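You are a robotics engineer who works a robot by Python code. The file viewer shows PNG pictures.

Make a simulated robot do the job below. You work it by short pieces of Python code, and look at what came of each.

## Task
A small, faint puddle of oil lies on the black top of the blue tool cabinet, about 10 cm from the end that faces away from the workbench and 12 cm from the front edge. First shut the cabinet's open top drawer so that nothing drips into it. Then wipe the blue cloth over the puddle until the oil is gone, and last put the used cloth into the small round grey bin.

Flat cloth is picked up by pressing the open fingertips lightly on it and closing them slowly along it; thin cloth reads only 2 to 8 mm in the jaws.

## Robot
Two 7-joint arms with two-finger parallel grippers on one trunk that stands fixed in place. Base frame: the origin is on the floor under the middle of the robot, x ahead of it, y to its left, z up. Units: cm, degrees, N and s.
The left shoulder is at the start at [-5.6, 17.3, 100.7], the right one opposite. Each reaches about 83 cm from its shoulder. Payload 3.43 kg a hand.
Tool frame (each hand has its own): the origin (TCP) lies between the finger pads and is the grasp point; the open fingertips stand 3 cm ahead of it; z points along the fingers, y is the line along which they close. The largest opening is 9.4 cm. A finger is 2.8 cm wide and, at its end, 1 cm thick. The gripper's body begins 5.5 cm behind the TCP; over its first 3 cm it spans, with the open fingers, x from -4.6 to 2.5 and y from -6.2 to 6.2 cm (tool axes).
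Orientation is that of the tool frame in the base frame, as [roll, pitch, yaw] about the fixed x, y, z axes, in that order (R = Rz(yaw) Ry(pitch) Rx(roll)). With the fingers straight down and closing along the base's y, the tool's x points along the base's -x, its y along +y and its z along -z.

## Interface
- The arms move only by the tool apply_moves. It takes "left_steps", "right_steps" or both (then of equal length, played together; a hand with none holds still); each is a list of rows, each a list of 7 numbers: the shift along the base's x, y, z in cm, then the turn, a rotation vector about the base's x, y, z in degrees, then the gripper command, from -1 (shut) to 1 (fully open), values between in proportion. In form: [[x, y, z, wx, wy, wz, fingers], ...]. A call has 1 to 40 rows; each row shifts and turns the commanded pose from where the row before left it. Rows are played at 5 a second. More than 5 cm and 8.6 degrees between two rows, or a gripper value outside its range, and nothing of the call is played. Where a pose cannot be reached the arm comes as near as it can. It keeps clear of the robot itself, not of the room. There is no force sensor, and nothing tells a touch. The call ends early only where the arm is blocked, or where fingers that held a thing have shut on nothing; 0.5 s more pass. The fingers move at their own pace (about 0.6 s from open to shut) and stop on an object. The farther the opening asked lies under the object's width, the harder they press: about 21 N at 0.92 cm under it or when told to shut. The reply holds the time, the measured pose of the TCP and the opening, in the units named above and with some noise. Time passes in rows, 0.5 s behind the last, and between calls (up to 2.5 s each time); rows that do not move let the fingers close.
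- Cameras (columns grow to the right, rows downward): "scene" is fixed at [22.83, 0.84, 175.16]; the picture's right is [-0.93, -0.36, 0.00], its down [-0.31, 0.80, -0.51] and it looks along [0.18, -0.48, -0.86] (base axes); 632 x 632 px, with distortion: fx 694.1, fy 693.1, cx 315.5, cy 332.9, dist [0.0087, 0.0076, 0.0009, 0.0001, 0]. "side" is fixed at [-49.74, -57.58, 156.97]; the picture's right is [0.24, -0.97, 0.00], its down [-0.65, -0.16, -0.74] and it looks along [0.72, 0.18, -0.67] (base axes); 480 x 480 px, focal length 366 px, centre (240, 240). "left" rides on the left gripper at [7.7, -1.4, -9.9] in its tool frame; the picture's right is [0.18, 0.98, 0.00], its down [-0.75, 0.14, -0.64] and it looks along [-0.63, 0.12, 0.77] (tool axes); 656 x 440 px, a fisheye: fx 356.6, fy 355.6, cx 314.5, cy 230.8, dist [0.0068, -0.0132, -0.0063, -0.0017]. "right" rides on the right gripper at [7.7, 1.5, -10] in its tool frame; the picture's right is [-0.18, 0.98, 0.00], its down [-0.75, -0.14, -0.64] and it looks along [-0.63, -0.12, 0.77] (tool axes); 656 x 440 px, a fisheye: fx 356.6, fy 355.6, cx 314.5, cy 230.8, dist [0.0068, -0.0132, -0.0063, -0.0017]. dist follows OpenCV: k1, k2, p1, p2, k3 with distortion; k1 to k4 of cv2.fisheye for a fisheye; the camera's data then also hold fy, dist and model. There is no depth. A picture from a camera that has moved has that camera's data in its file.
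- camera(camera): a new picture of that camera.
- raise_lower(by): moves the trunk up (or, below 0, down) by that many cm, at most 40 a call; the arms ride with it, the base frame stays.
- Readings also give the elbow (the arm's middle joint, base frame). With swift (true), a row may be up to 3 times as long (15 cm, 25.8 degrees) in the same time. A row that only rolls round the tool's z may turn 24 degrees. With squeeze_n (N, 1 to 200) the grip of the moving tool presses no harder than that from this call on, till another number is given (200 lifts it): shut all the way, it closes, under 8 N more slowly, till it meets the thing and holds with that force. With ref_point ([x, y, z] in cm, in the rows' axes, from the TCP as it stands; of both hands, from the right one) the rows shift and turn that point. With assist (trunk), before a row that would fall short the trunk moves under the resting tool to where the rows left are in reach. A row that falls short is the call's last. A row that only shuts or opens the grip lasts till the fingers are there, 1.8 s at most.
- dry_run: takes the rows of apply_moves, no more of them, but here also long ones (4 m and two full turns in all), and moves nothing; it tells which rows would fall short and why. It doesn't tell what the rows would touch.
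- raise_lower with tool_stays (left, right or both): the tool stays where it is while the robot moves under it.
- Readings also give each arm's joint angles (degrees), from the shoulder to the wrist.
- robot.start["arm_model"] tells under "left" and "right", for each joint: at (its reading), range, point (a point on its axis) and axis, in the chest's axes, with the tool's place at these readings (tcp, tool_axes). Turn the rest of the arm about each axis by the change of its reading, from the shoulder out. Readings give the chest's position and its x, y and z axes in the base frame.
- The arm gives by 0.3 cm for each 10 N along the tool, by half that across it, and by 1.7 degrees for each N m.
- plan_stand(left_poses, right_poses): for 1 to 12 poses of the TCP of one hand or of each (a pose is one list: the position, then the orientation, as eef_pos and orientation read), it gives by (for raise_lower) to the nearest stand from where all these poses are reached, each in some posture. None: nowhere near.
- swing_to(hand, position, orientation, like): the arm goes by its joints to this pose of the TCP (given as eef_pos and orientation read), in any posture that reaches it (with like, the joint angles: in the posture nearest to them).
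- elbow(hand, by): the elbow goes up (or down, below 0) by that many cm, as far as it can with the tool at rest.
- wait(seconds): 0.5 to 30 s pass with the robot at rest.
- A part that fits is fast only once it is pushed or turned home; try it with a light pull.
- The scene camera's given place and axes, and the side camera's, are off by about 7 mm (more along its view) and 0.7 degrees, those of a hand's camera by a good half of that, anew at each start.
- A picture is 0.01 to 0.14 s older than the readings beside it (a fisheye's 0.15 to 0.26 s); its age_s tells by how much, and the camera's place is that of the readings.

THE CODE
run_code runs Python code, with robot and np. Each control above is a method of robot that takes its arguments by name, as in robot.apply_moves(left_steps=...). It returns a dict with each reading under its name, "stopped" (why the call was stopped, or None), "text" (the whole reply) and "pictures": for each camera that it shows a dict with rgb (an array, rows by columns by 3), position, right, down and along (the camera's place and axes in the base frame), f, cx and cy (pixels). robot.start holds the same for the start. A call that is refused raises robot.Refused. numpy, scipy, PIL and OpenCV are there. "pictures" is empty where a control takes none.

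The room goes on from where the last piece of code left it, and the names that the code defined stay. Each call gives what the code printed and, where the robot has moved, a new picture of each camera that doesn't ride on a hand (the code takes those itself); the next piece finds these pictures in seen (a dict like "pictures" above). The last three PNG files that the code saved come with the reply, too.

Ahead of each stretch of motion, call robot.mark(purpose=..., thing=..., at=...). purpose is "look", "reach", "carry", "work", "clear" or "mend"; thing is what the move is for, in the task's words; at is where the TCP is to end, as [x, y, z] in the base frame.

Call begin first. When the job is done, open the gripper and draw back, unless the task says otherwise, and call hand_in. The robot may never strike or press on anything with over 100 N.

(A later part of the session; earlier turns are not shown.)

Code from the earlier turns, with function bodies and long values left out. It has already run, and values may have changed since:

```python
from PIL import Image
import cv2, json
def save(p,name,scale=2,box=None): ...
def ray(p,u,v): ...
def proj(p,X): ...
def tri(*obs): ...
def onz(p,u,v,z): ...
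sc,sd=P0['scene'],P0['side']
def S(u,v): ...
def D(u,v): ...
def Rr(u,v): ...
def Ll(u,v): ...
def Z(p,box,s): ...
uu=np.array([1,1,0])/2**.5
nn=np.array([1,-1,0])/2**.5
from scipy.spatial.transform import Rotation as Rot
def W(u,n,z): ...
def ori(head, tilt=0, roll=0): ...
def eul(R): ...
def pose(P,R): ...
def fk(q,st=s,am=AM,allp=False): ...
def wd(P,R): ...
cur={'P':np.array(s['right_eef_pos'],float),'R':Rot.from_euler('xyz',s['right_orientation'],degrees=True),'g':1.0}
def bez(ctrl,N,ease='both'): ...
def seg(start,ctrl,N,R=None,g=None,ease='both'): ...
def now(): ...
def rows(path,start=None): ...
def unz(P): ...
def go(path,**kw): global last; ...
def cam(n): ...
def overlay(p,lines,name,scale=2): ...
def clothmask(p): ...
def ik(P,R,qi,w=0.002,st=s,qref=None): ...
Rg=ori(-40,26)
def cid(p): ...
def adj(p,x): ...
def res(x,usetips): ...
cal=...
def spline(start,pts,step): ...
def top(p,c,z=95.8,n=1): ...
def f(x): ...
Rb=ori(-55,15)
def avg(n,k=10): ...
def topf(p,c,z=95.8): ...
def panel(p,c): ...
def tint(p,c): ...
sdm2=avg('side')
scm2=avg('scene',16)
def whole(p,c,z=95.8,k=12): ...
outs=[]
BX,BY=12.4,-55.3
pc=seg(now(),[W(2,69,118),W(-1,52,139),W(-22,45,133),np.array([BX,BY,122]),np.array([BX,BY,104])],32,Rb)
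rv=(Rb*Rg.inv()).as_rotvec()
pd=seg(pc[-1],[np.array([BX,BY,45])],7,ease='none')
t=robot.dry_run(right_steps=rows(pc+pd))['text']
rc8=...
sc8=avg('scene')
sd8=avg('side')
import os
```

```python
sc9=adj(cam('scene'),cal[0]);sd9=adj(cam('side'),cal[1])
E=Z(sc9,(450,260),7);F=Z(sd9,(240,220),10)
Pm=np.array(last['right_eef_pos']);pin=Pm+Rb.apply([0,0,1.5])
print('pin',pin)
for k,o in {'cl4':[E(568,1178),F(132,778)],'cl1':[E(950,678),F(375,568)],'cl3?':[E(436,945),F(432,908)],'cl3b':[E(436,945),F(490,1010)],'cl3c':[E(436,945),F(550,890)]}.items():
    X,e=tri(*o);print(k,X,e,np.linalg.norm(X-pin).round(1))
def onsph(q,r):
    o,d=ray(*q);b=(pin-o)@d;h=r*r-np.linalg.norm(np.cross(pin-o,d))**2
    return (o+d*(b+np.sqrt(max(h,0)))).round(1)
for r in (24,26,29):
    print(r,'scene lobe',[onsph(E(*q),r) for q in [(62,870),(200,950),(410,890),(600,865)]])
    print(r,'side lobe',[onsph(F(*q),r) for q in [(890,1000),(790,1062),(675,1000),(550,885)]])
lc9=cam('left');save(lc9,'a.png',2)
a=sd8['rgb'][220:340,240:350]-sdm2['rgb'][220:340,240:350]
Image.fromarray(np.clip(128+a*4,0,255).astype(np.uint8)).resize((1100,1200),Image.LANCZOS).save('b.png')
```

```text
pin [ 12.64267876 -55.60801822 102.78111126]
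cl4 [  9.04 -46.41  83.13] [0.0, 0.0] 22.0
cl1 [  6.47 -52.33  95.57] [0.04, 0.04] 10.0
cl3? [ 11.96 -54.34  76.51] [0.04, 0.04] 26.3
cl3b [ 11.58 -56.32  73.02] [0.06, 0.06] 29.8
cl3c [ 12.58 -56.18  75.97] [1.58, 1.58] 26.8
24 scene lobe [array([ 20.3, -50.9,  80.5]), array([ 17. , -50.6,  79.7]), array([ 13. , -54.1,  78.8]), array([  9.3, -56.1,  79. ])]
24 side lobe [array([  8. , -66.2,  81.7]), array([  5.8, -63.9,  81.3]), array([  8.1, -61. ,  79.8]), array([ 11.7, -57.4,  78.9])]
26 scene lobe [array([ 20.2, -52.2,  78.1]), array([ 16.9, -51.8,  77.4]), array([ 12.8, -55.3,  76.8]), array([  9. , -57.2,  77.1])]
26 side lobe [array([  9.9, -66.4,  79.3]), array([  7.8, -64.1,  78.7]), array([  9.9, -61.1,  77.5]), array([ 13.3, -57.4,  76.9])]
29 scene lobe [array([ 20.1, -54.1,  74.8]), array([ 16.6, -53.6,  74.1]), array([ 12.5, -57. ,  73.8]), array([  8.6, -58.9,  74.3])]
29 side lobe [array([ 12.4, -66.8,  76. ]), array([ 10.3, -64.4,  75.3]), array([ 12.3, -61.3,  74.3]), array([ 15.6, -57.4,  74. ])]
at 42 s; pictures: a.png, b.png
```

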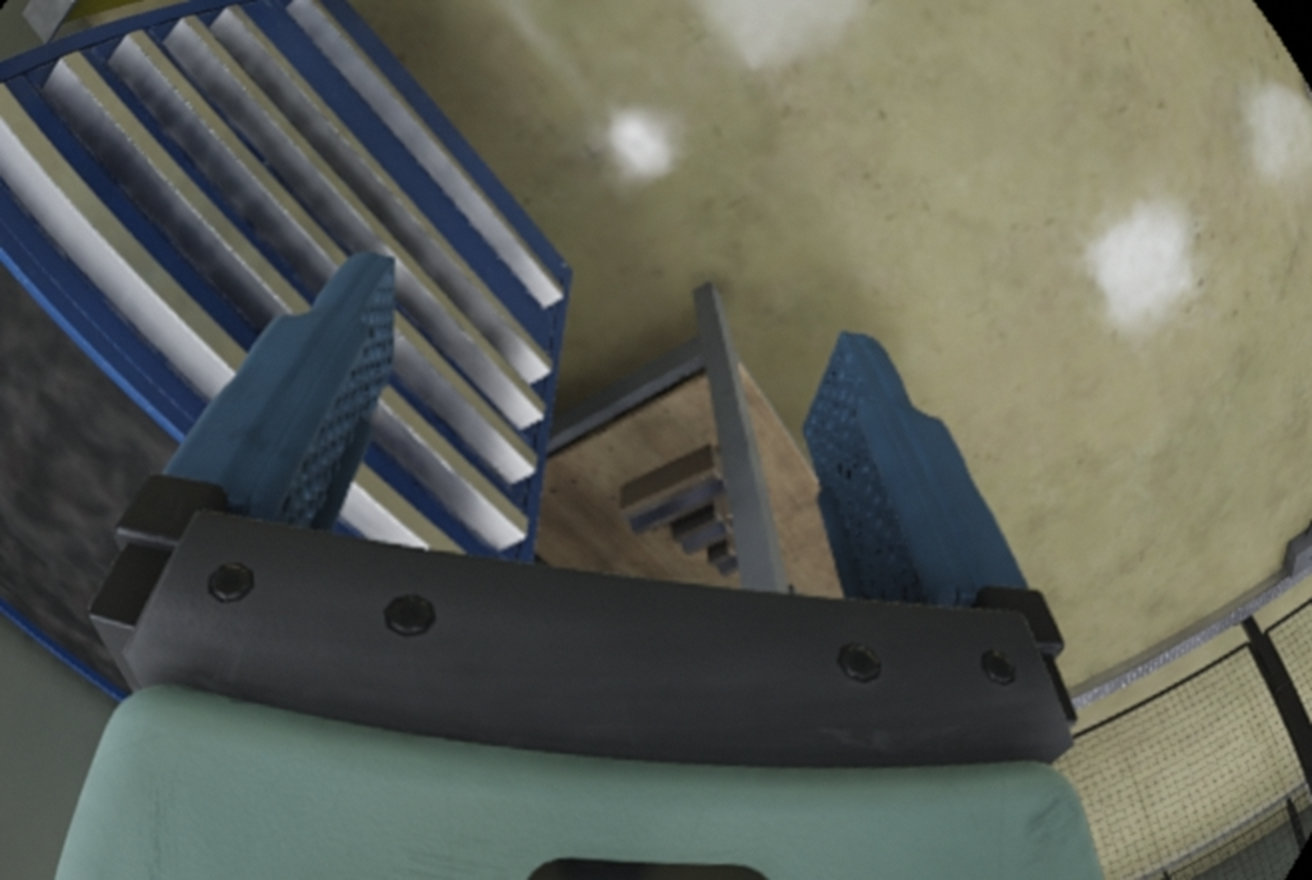

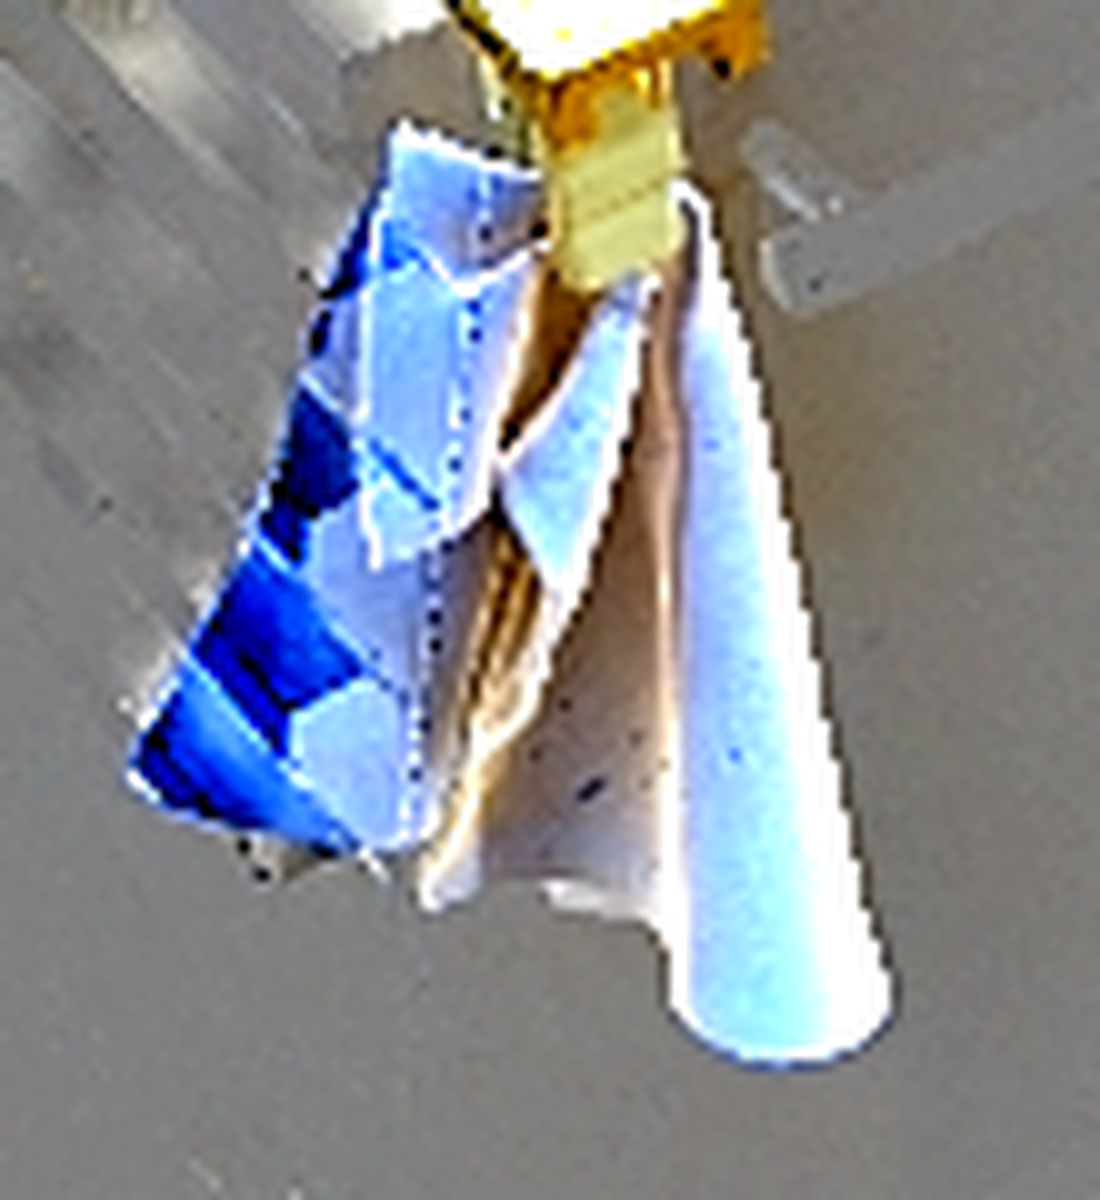

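```python
robot.mark(purpose='carry',thing='blue cloth',at=[13.4,-54.3,54.0])
r=robot.raise_lower(by=-15);print(r['text'],r['stopped'])
cur['P']=np.array(r['right_eef_pos'],float);cur['R']=Rot.from_euler('xyz',r['right_orientation'],degrees=True)
if r['stopped'] is None and np.linalg.norm(cur['P'][:2]-[BX,BY])<2:
    pd=seg(now(),[np.array([BX,BY,70]),np.array([13.4,-54.3,65]),np.array([13.4,-54.3,54])],17,Rb)
    t=robot.dry_run(right_steps=rows(pd+seg(pd[-1],[np.array([13.4,-54.8,35])],6)))['text'];print(t)
    if t.startswith('every'):
        go(pd)
        sc10=cam('scene');sd10=cam('side')
        save(sc10,'a.png',6,(380,370,560,580));save(sd10,'b.png',7,(220,280,360,460))
```

```text
time_s: 44.0
left_eef_pos: [29.28, -5.17, 103.49]
left_orientation: [179.9, 0.0, -180.0]
left_width: 9.39
left_joint angles: [-55.7, 26.2, -6.3, 57.0, -19.6, 103.9, 44.2]
left_elbow: [8.4, 13.29, 113.65]
right_eef_pos: [12.42, -55.35, 89.21]
right_orientation: [-179.9, 15.0, 125.0]
right_width: 0.88
right_joint angles: [49.3, -13.8, -9.7, 102.7, -0.4, 52.8, -6.8]
right_elbow: [-4.75, -25.89, 116.86]
trunk travel left (down, up): [-13.3, 20.2]
chest position: [-10.74, -0.15, 86.59]
chest axes: [[0.9787, 0.0, -0.2051], [0.0, 1.0, 0.0001], [0.2051, -0.0001, 0.9787]] None
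every row is in reach
time_s: 48.1
left_eef_pos: [29.29, -5.15, 103.44]
left_orientation: [180.0, -0.1, -179.9]
left_width: 9.39
left_joint angles: [-55.7, 26.2, -6.3, 57.1, -19.6, 103.8, 44.2]
left_elbow: [8.4, 13.29, 113.65]
right_eef_pos: [13.35, -54.19, 53.85]
right_orientation: [-180.0, 15.1, 125.1]
right_width: 0.88
right_joint angles: [64.3, 30.4, 6.9, 115.3, 21.9, -3.8, -29.4]
right_elbow: [4.48, -42.44, 101.96]
right joints allow a turn about the tool's z of: [310.0, -250.0]
trunk travel left (down, up): [-13.3, 20.2]
chest position: [-10.75, -0.15, 86.58]
chest axes: [[0.9787, 0.0, -0.2051], [0.0, 1.0, 0.0], [0.2051, 0.0, 0.9787]]
stopped None cmd unz [-28.92  47.87  54.  ] meas [-28.88  47.76  53.85] rot err [-0.08 -0.06  0.1 ]
at 48 s; pictures: scene, side, a.png, b.png
```

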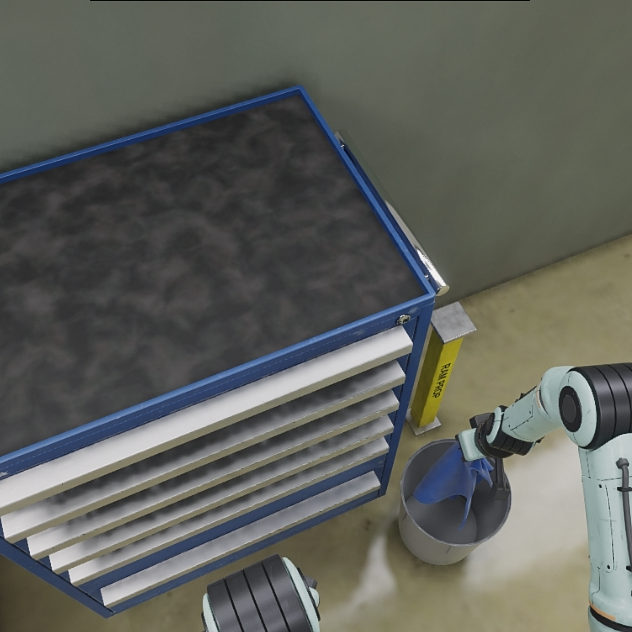

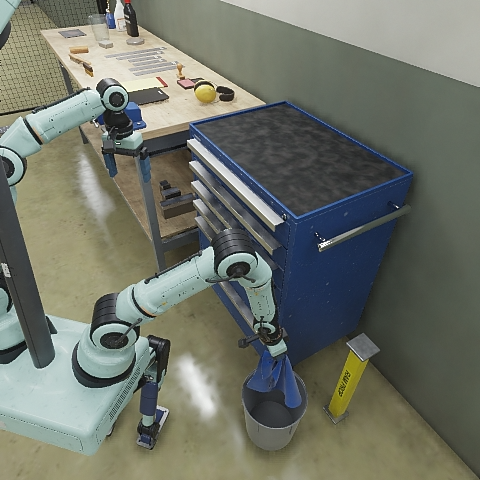

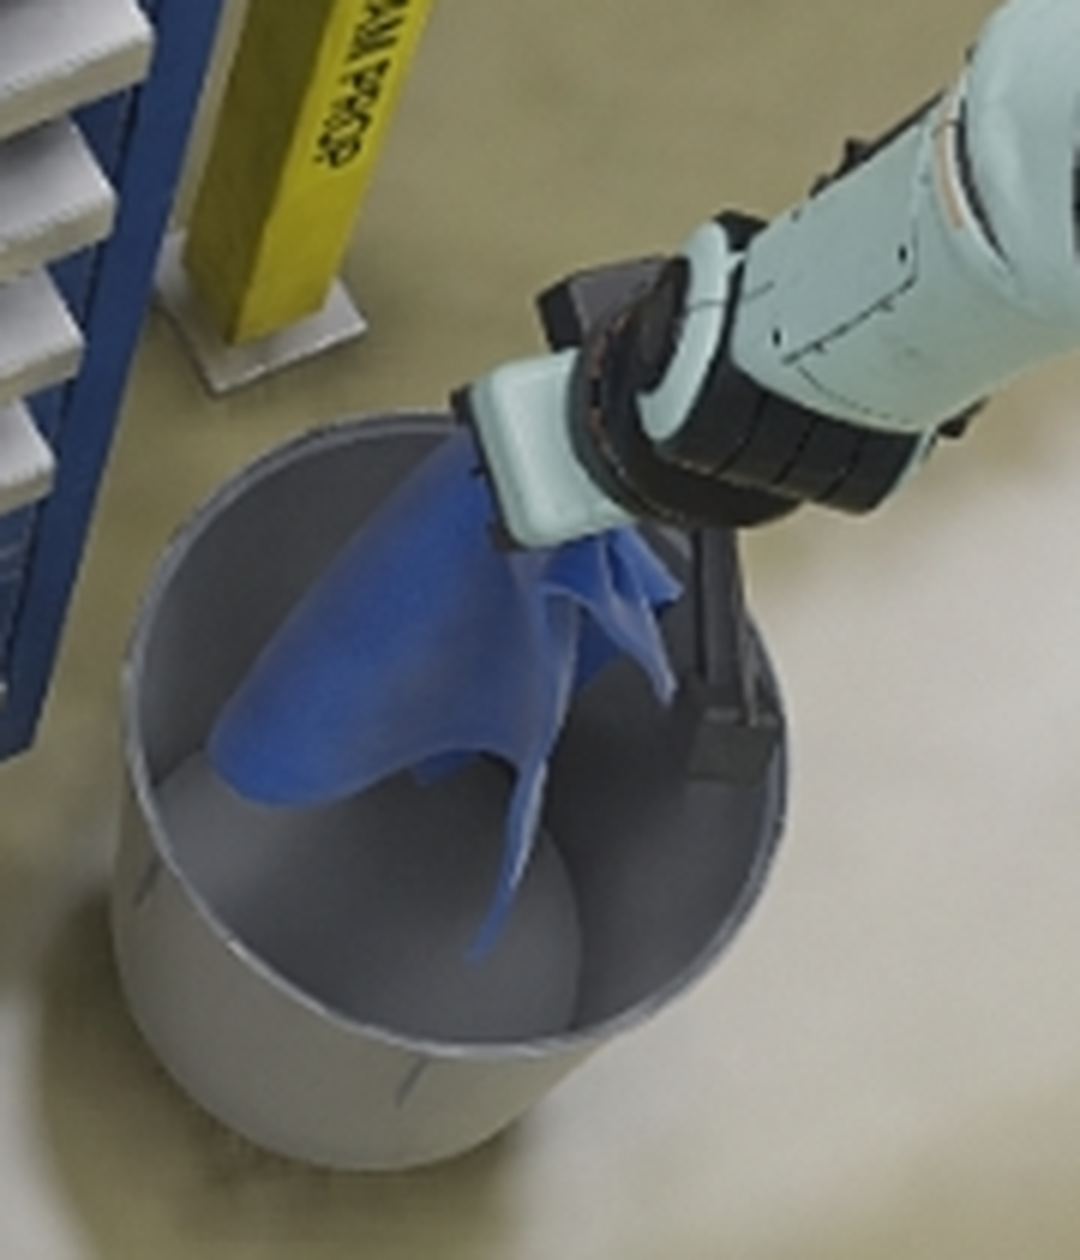

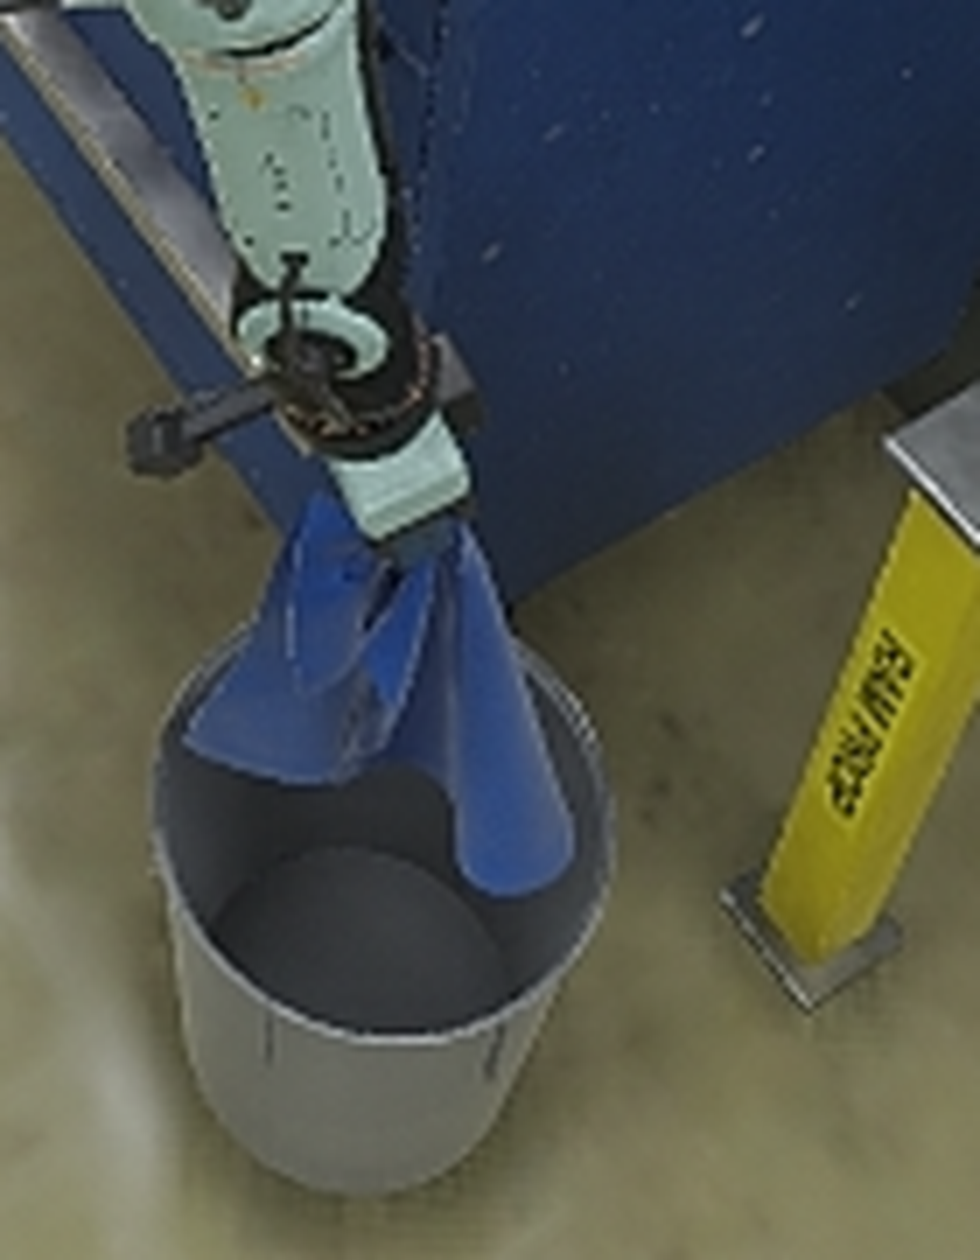

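```python
pe=seg(now(),[np.array([13.3,-54.9,50]),np.array([13.0,-55.3,46]),np.array([12.8,-55.3,34])],11)
t=robot.dry_run(right_steps=rows(pe))['text'];print(t)
if t.startswith('every'):
    robot.mark(purpose='carry',thing='blue cloth',at=[12.8,-55.3,34.0])
    go(pe)
    save(cam('scene'),'a.png',6,(380,400,560,580));save(cam('side'),'b.png',7,(220,320,360,460));save(cam('right'),'c.png',2)
```

```text
every row is in reach
time_s: 51.9
left_eef_pos: [29.3, -5.15, 103.44]
left_orientation: [180.0, -0.1, -179.9]
left_width: 9.39
left_joint angles: [-55.7, 26.2, -6.3, 57.1, -19.6, 103.8, 44.2]
left_elbow: [8.4, 13.29, 113.65]
right_eef_pos: [12.79, -55.35, 33.9]
right_orientation: [-180.0, 15.0, 125.1]
right_width: 0.88
right_joint angles: [66.5, 65.8, 9.5, 87.4, 15.3, -11.2, -29.1]
right_elbow: [4.73, -47.01, 82.82]
right joints allow a turn about the tool's z of: [310.0, -290.0]
trunk travel left (down, up): [-13.3, 20.2]
chest position: [-10.74, -0.15, 86.58]
chest axes: [[0.9787, 0.0, -0.2052], [0.0, 1.0, 0.0], [0.2052, 0.0, 0.9787]]
stopped None cmd unz [-30.05  48.15  34.  ] meas [-30.09  48.18  33.9 ] rot err [0.  0.  0.1]
at 53 s; pictures: scene, side, a.png, b.png, c.png
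```

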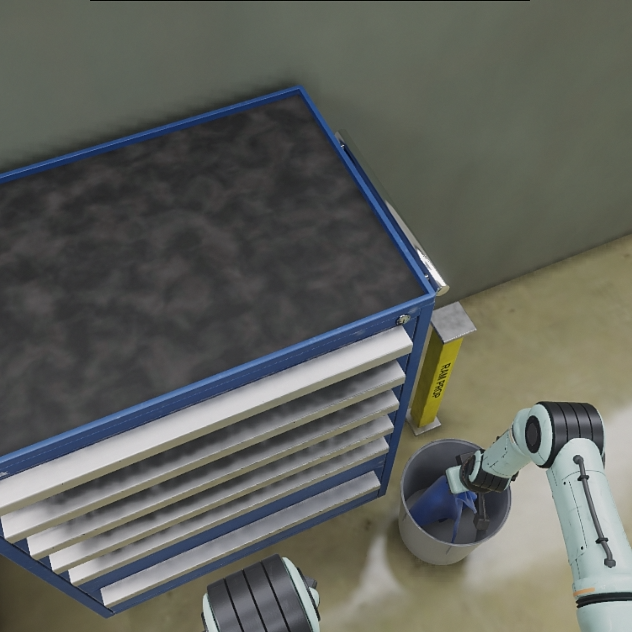

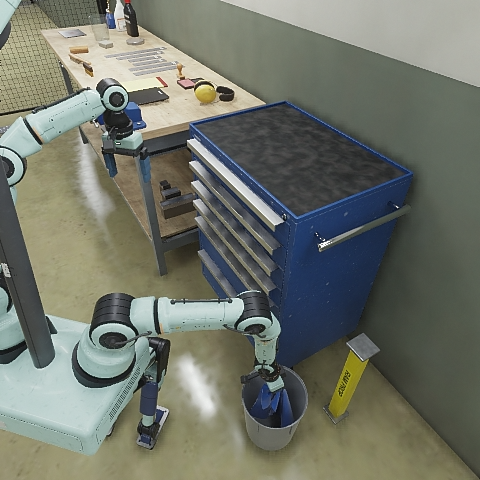

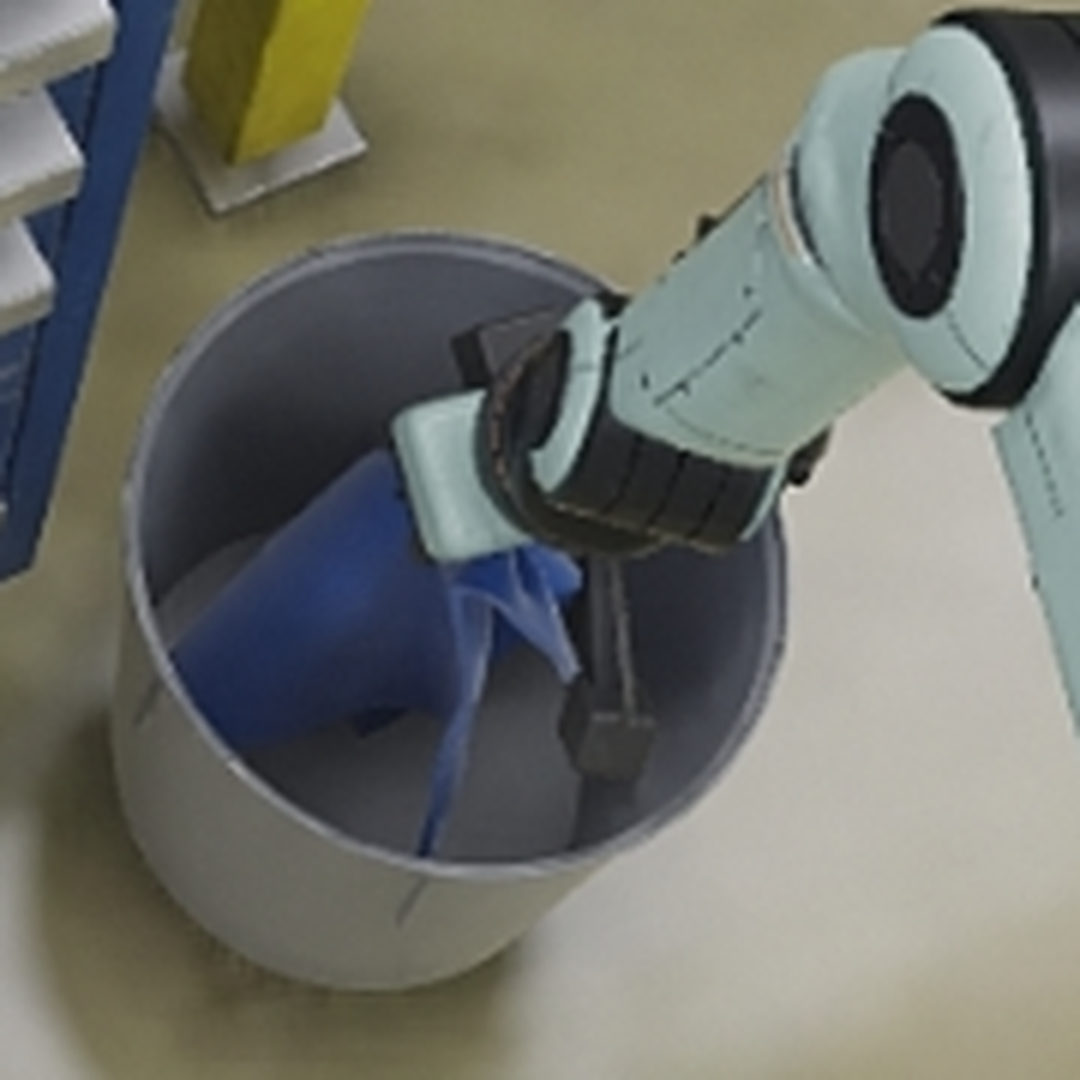

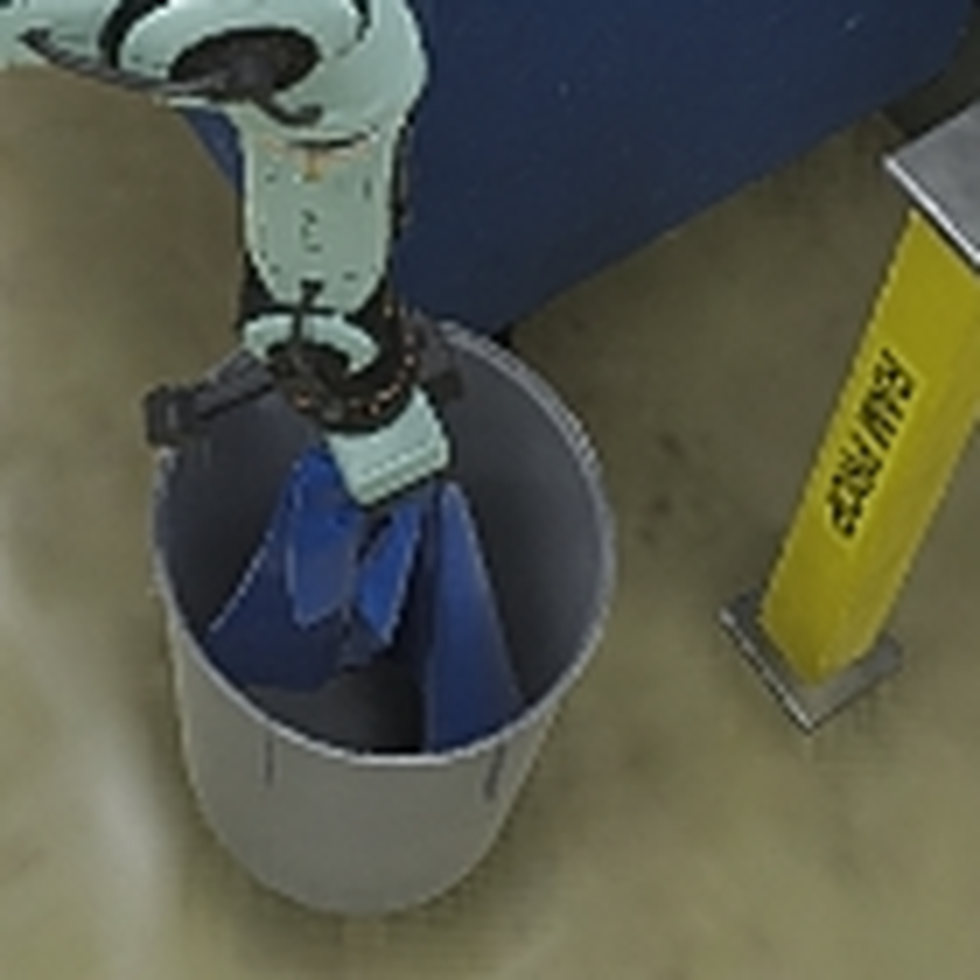

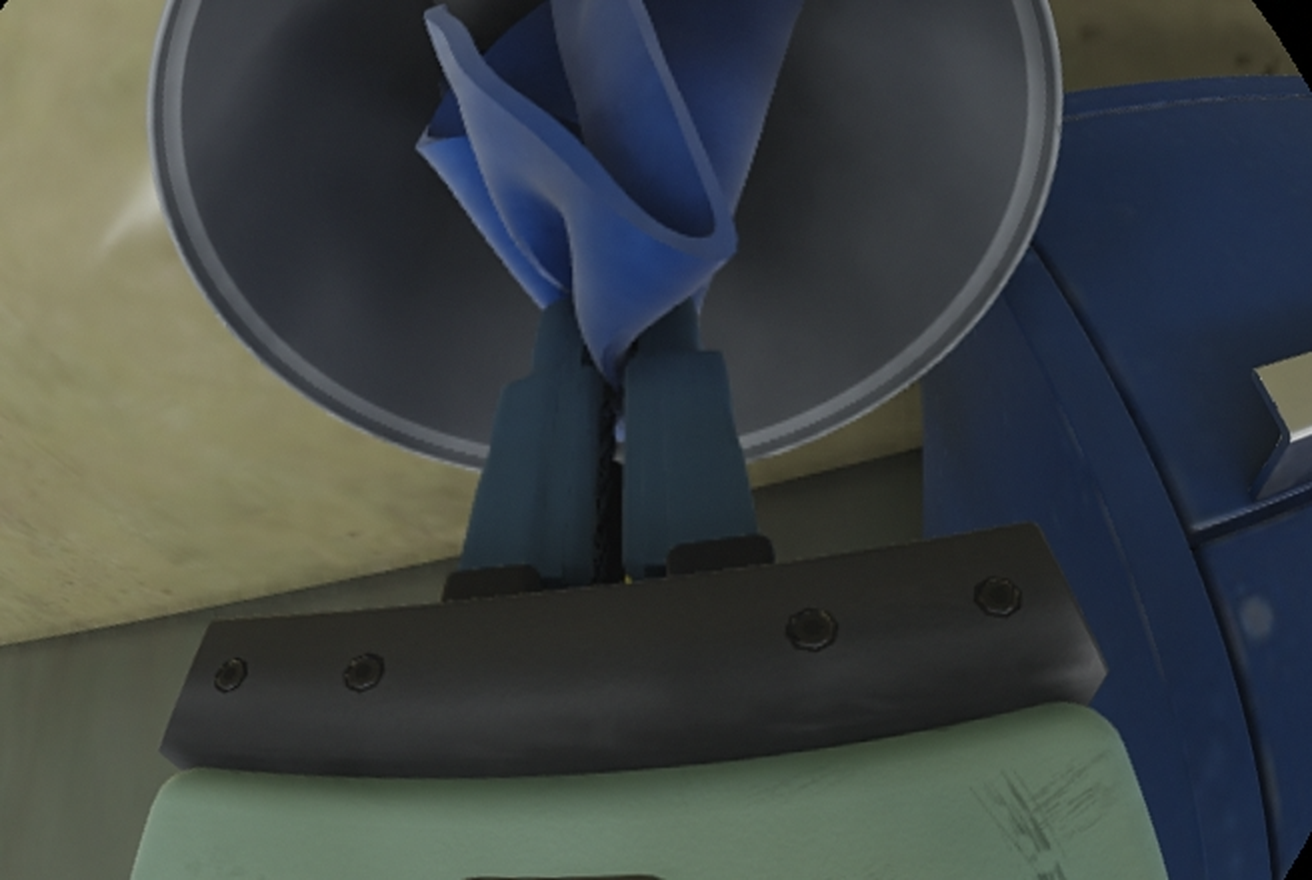

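```python
po=[(cur['P'].copy(),cur['R'],1.0)]
pf=seg(po[-1],[np.array([12.5,-55.2,46]),np.array([7,-53,62])],11)
t=robot.dry_run(right_steps=rows(po+pf))['text'];print(t)
if t.startswith('every'):
    robot.mark(purpose='clear',thing='blue cloth',at=[7.0,-53.0,62.0])
    go(po+pf)
    scE=avg('scene',4);sdE=avg('side',4)
    save(cam('scene'),'a.png',6,(380,400,560,580));save(cam('side'),'b.png',2.6)
```

```text
every row is in reach
time_s: 56.7
left_eef_pos: [29.33, -5.25, 103.33]
left_orientation: [180.0, -0.1, -179.9]
left_width: 9.39
left_joint angles: [-55.7, 26.2, -6.3, 57.1, -19.6, 103.8, 44.2]
left_elbow: [8.55, 13.05, 113.5]
right_eef_pos: [7.0, -52.94, 61.68]
right_orientation: [-180.0, 15.0, 125.1]
right_width: 9.39
right_joint angles: [91.2, 15.9, 26.6, 127.7, 9.1, 0.6, -24.4]
right_elbow: [-1.35, -38.79, 109.32]
right joints allow a turn about the tool's z of: [270.0, -240.0]
trunk travel left (down, up): [-13.3, 20.2]
chest position: [-10.75, -0.15, 86.58]
chest axes: [[0.9787, 0.0, -0.2051], [0.0, 1.0, 0.0], [0.2051, 0.0, 0.9787]]
stopped None cmd unz [-32.53  42.43  62.  ] meas [-32.48  42.38  61.68] rot err [0.  0.  0.1]
at 57 s; pictures: scene, side, a.png, b.png
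```

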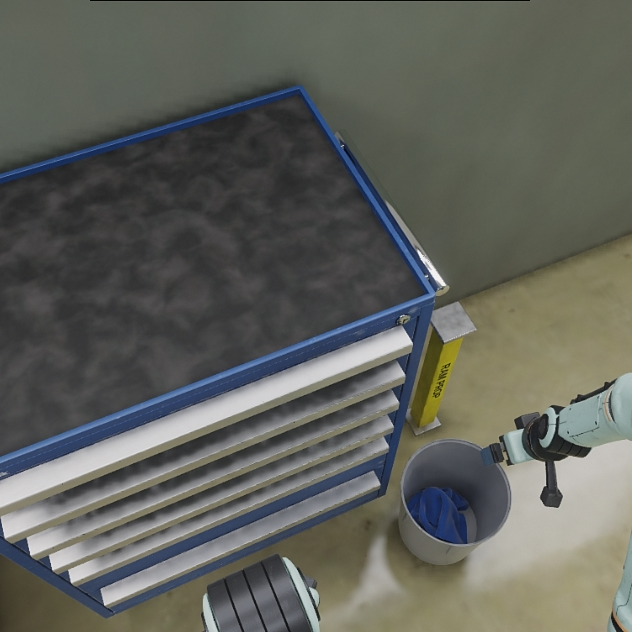

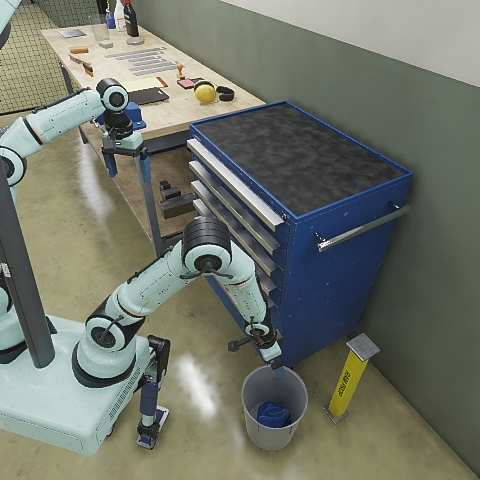

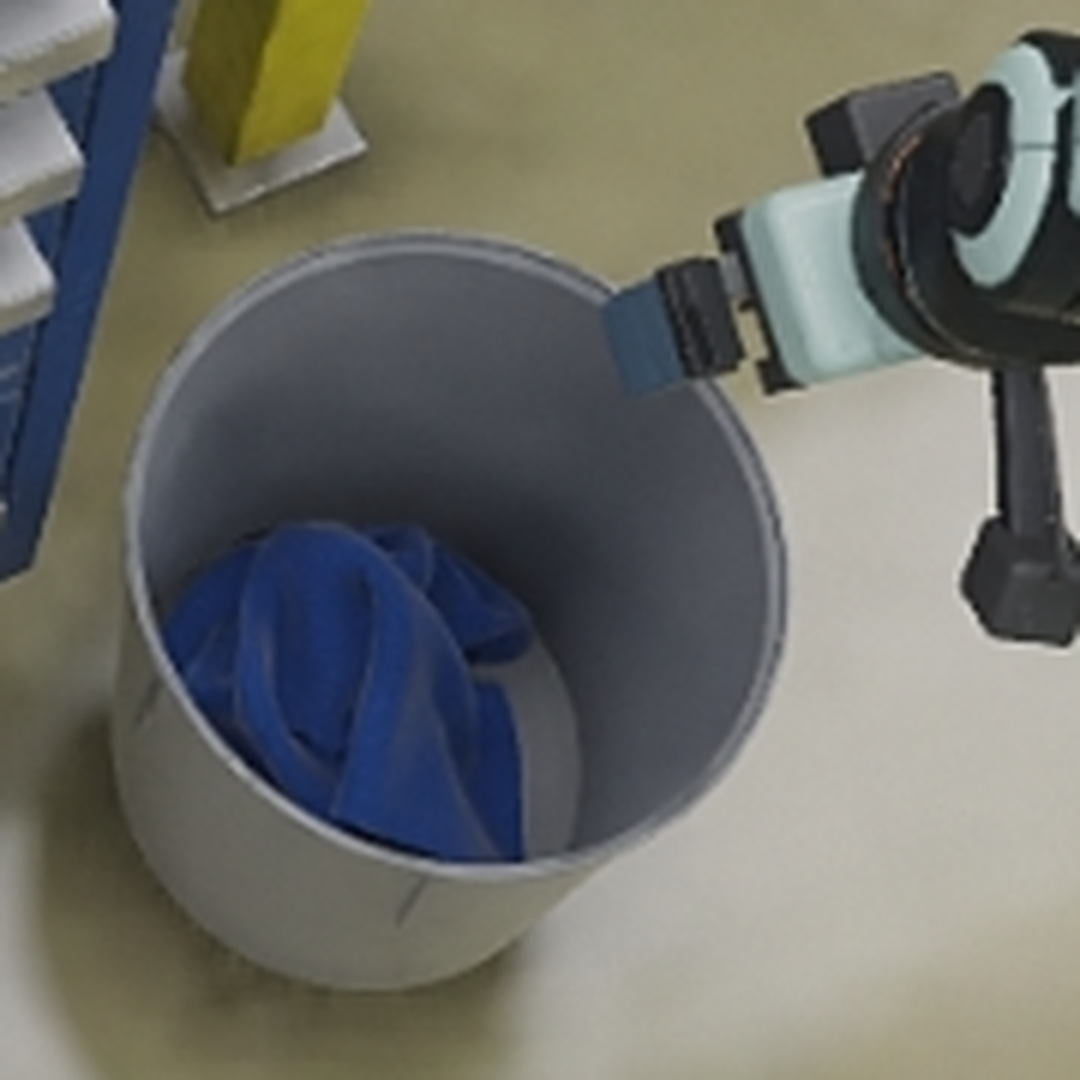

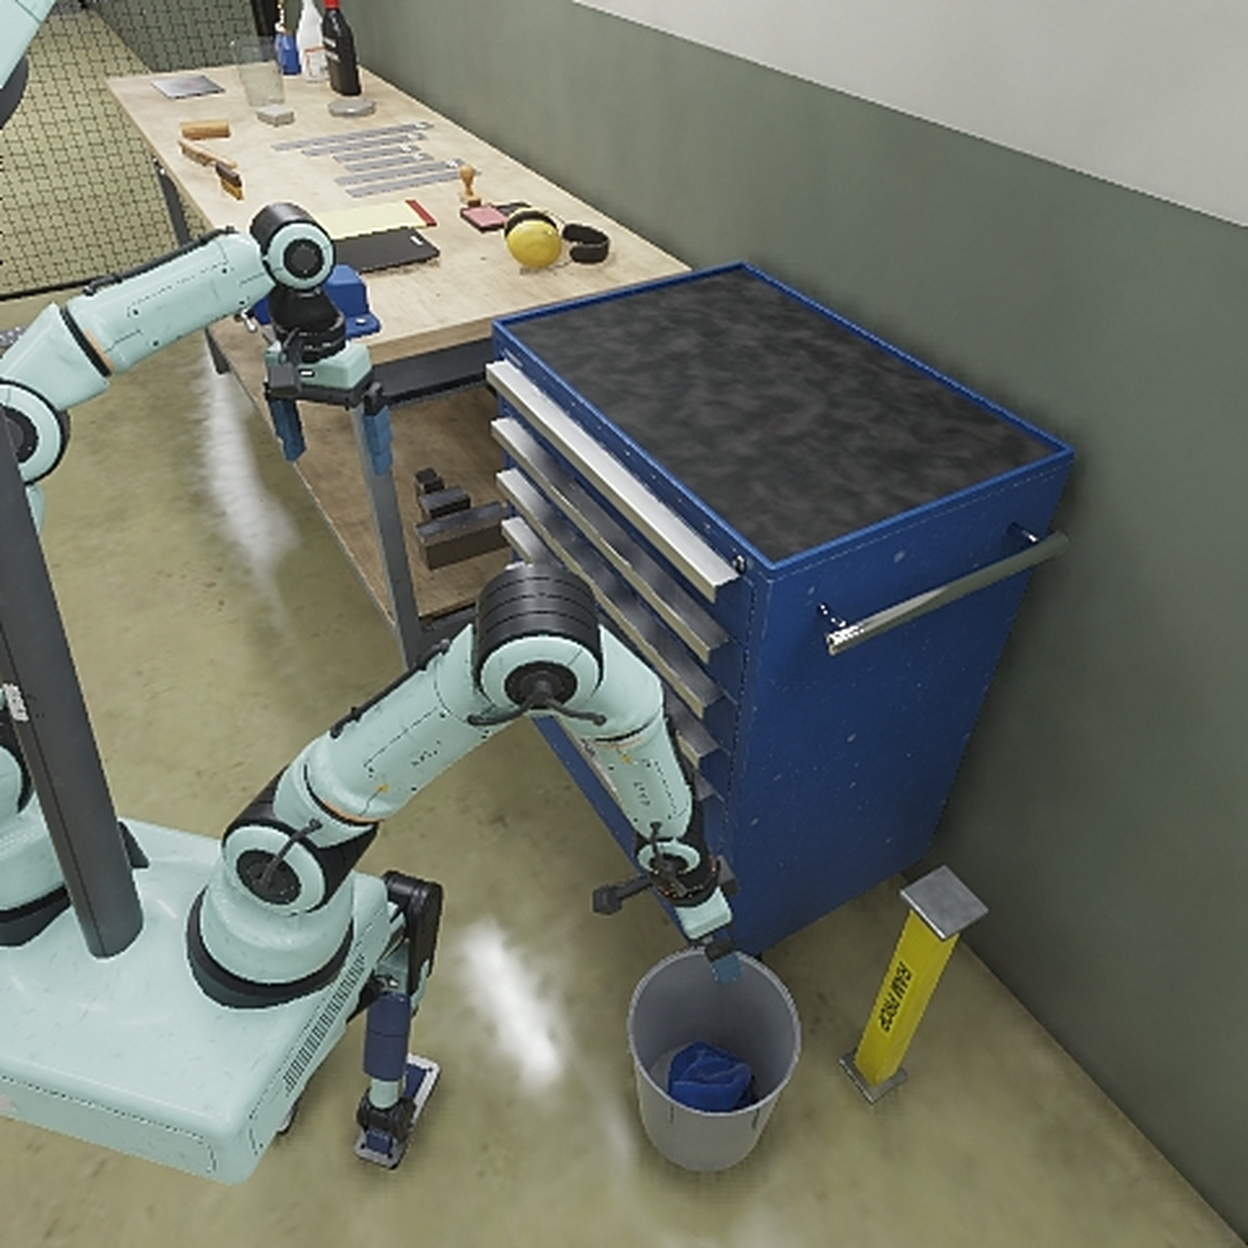

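Request:
hand_in()

```text
Handed in.
```

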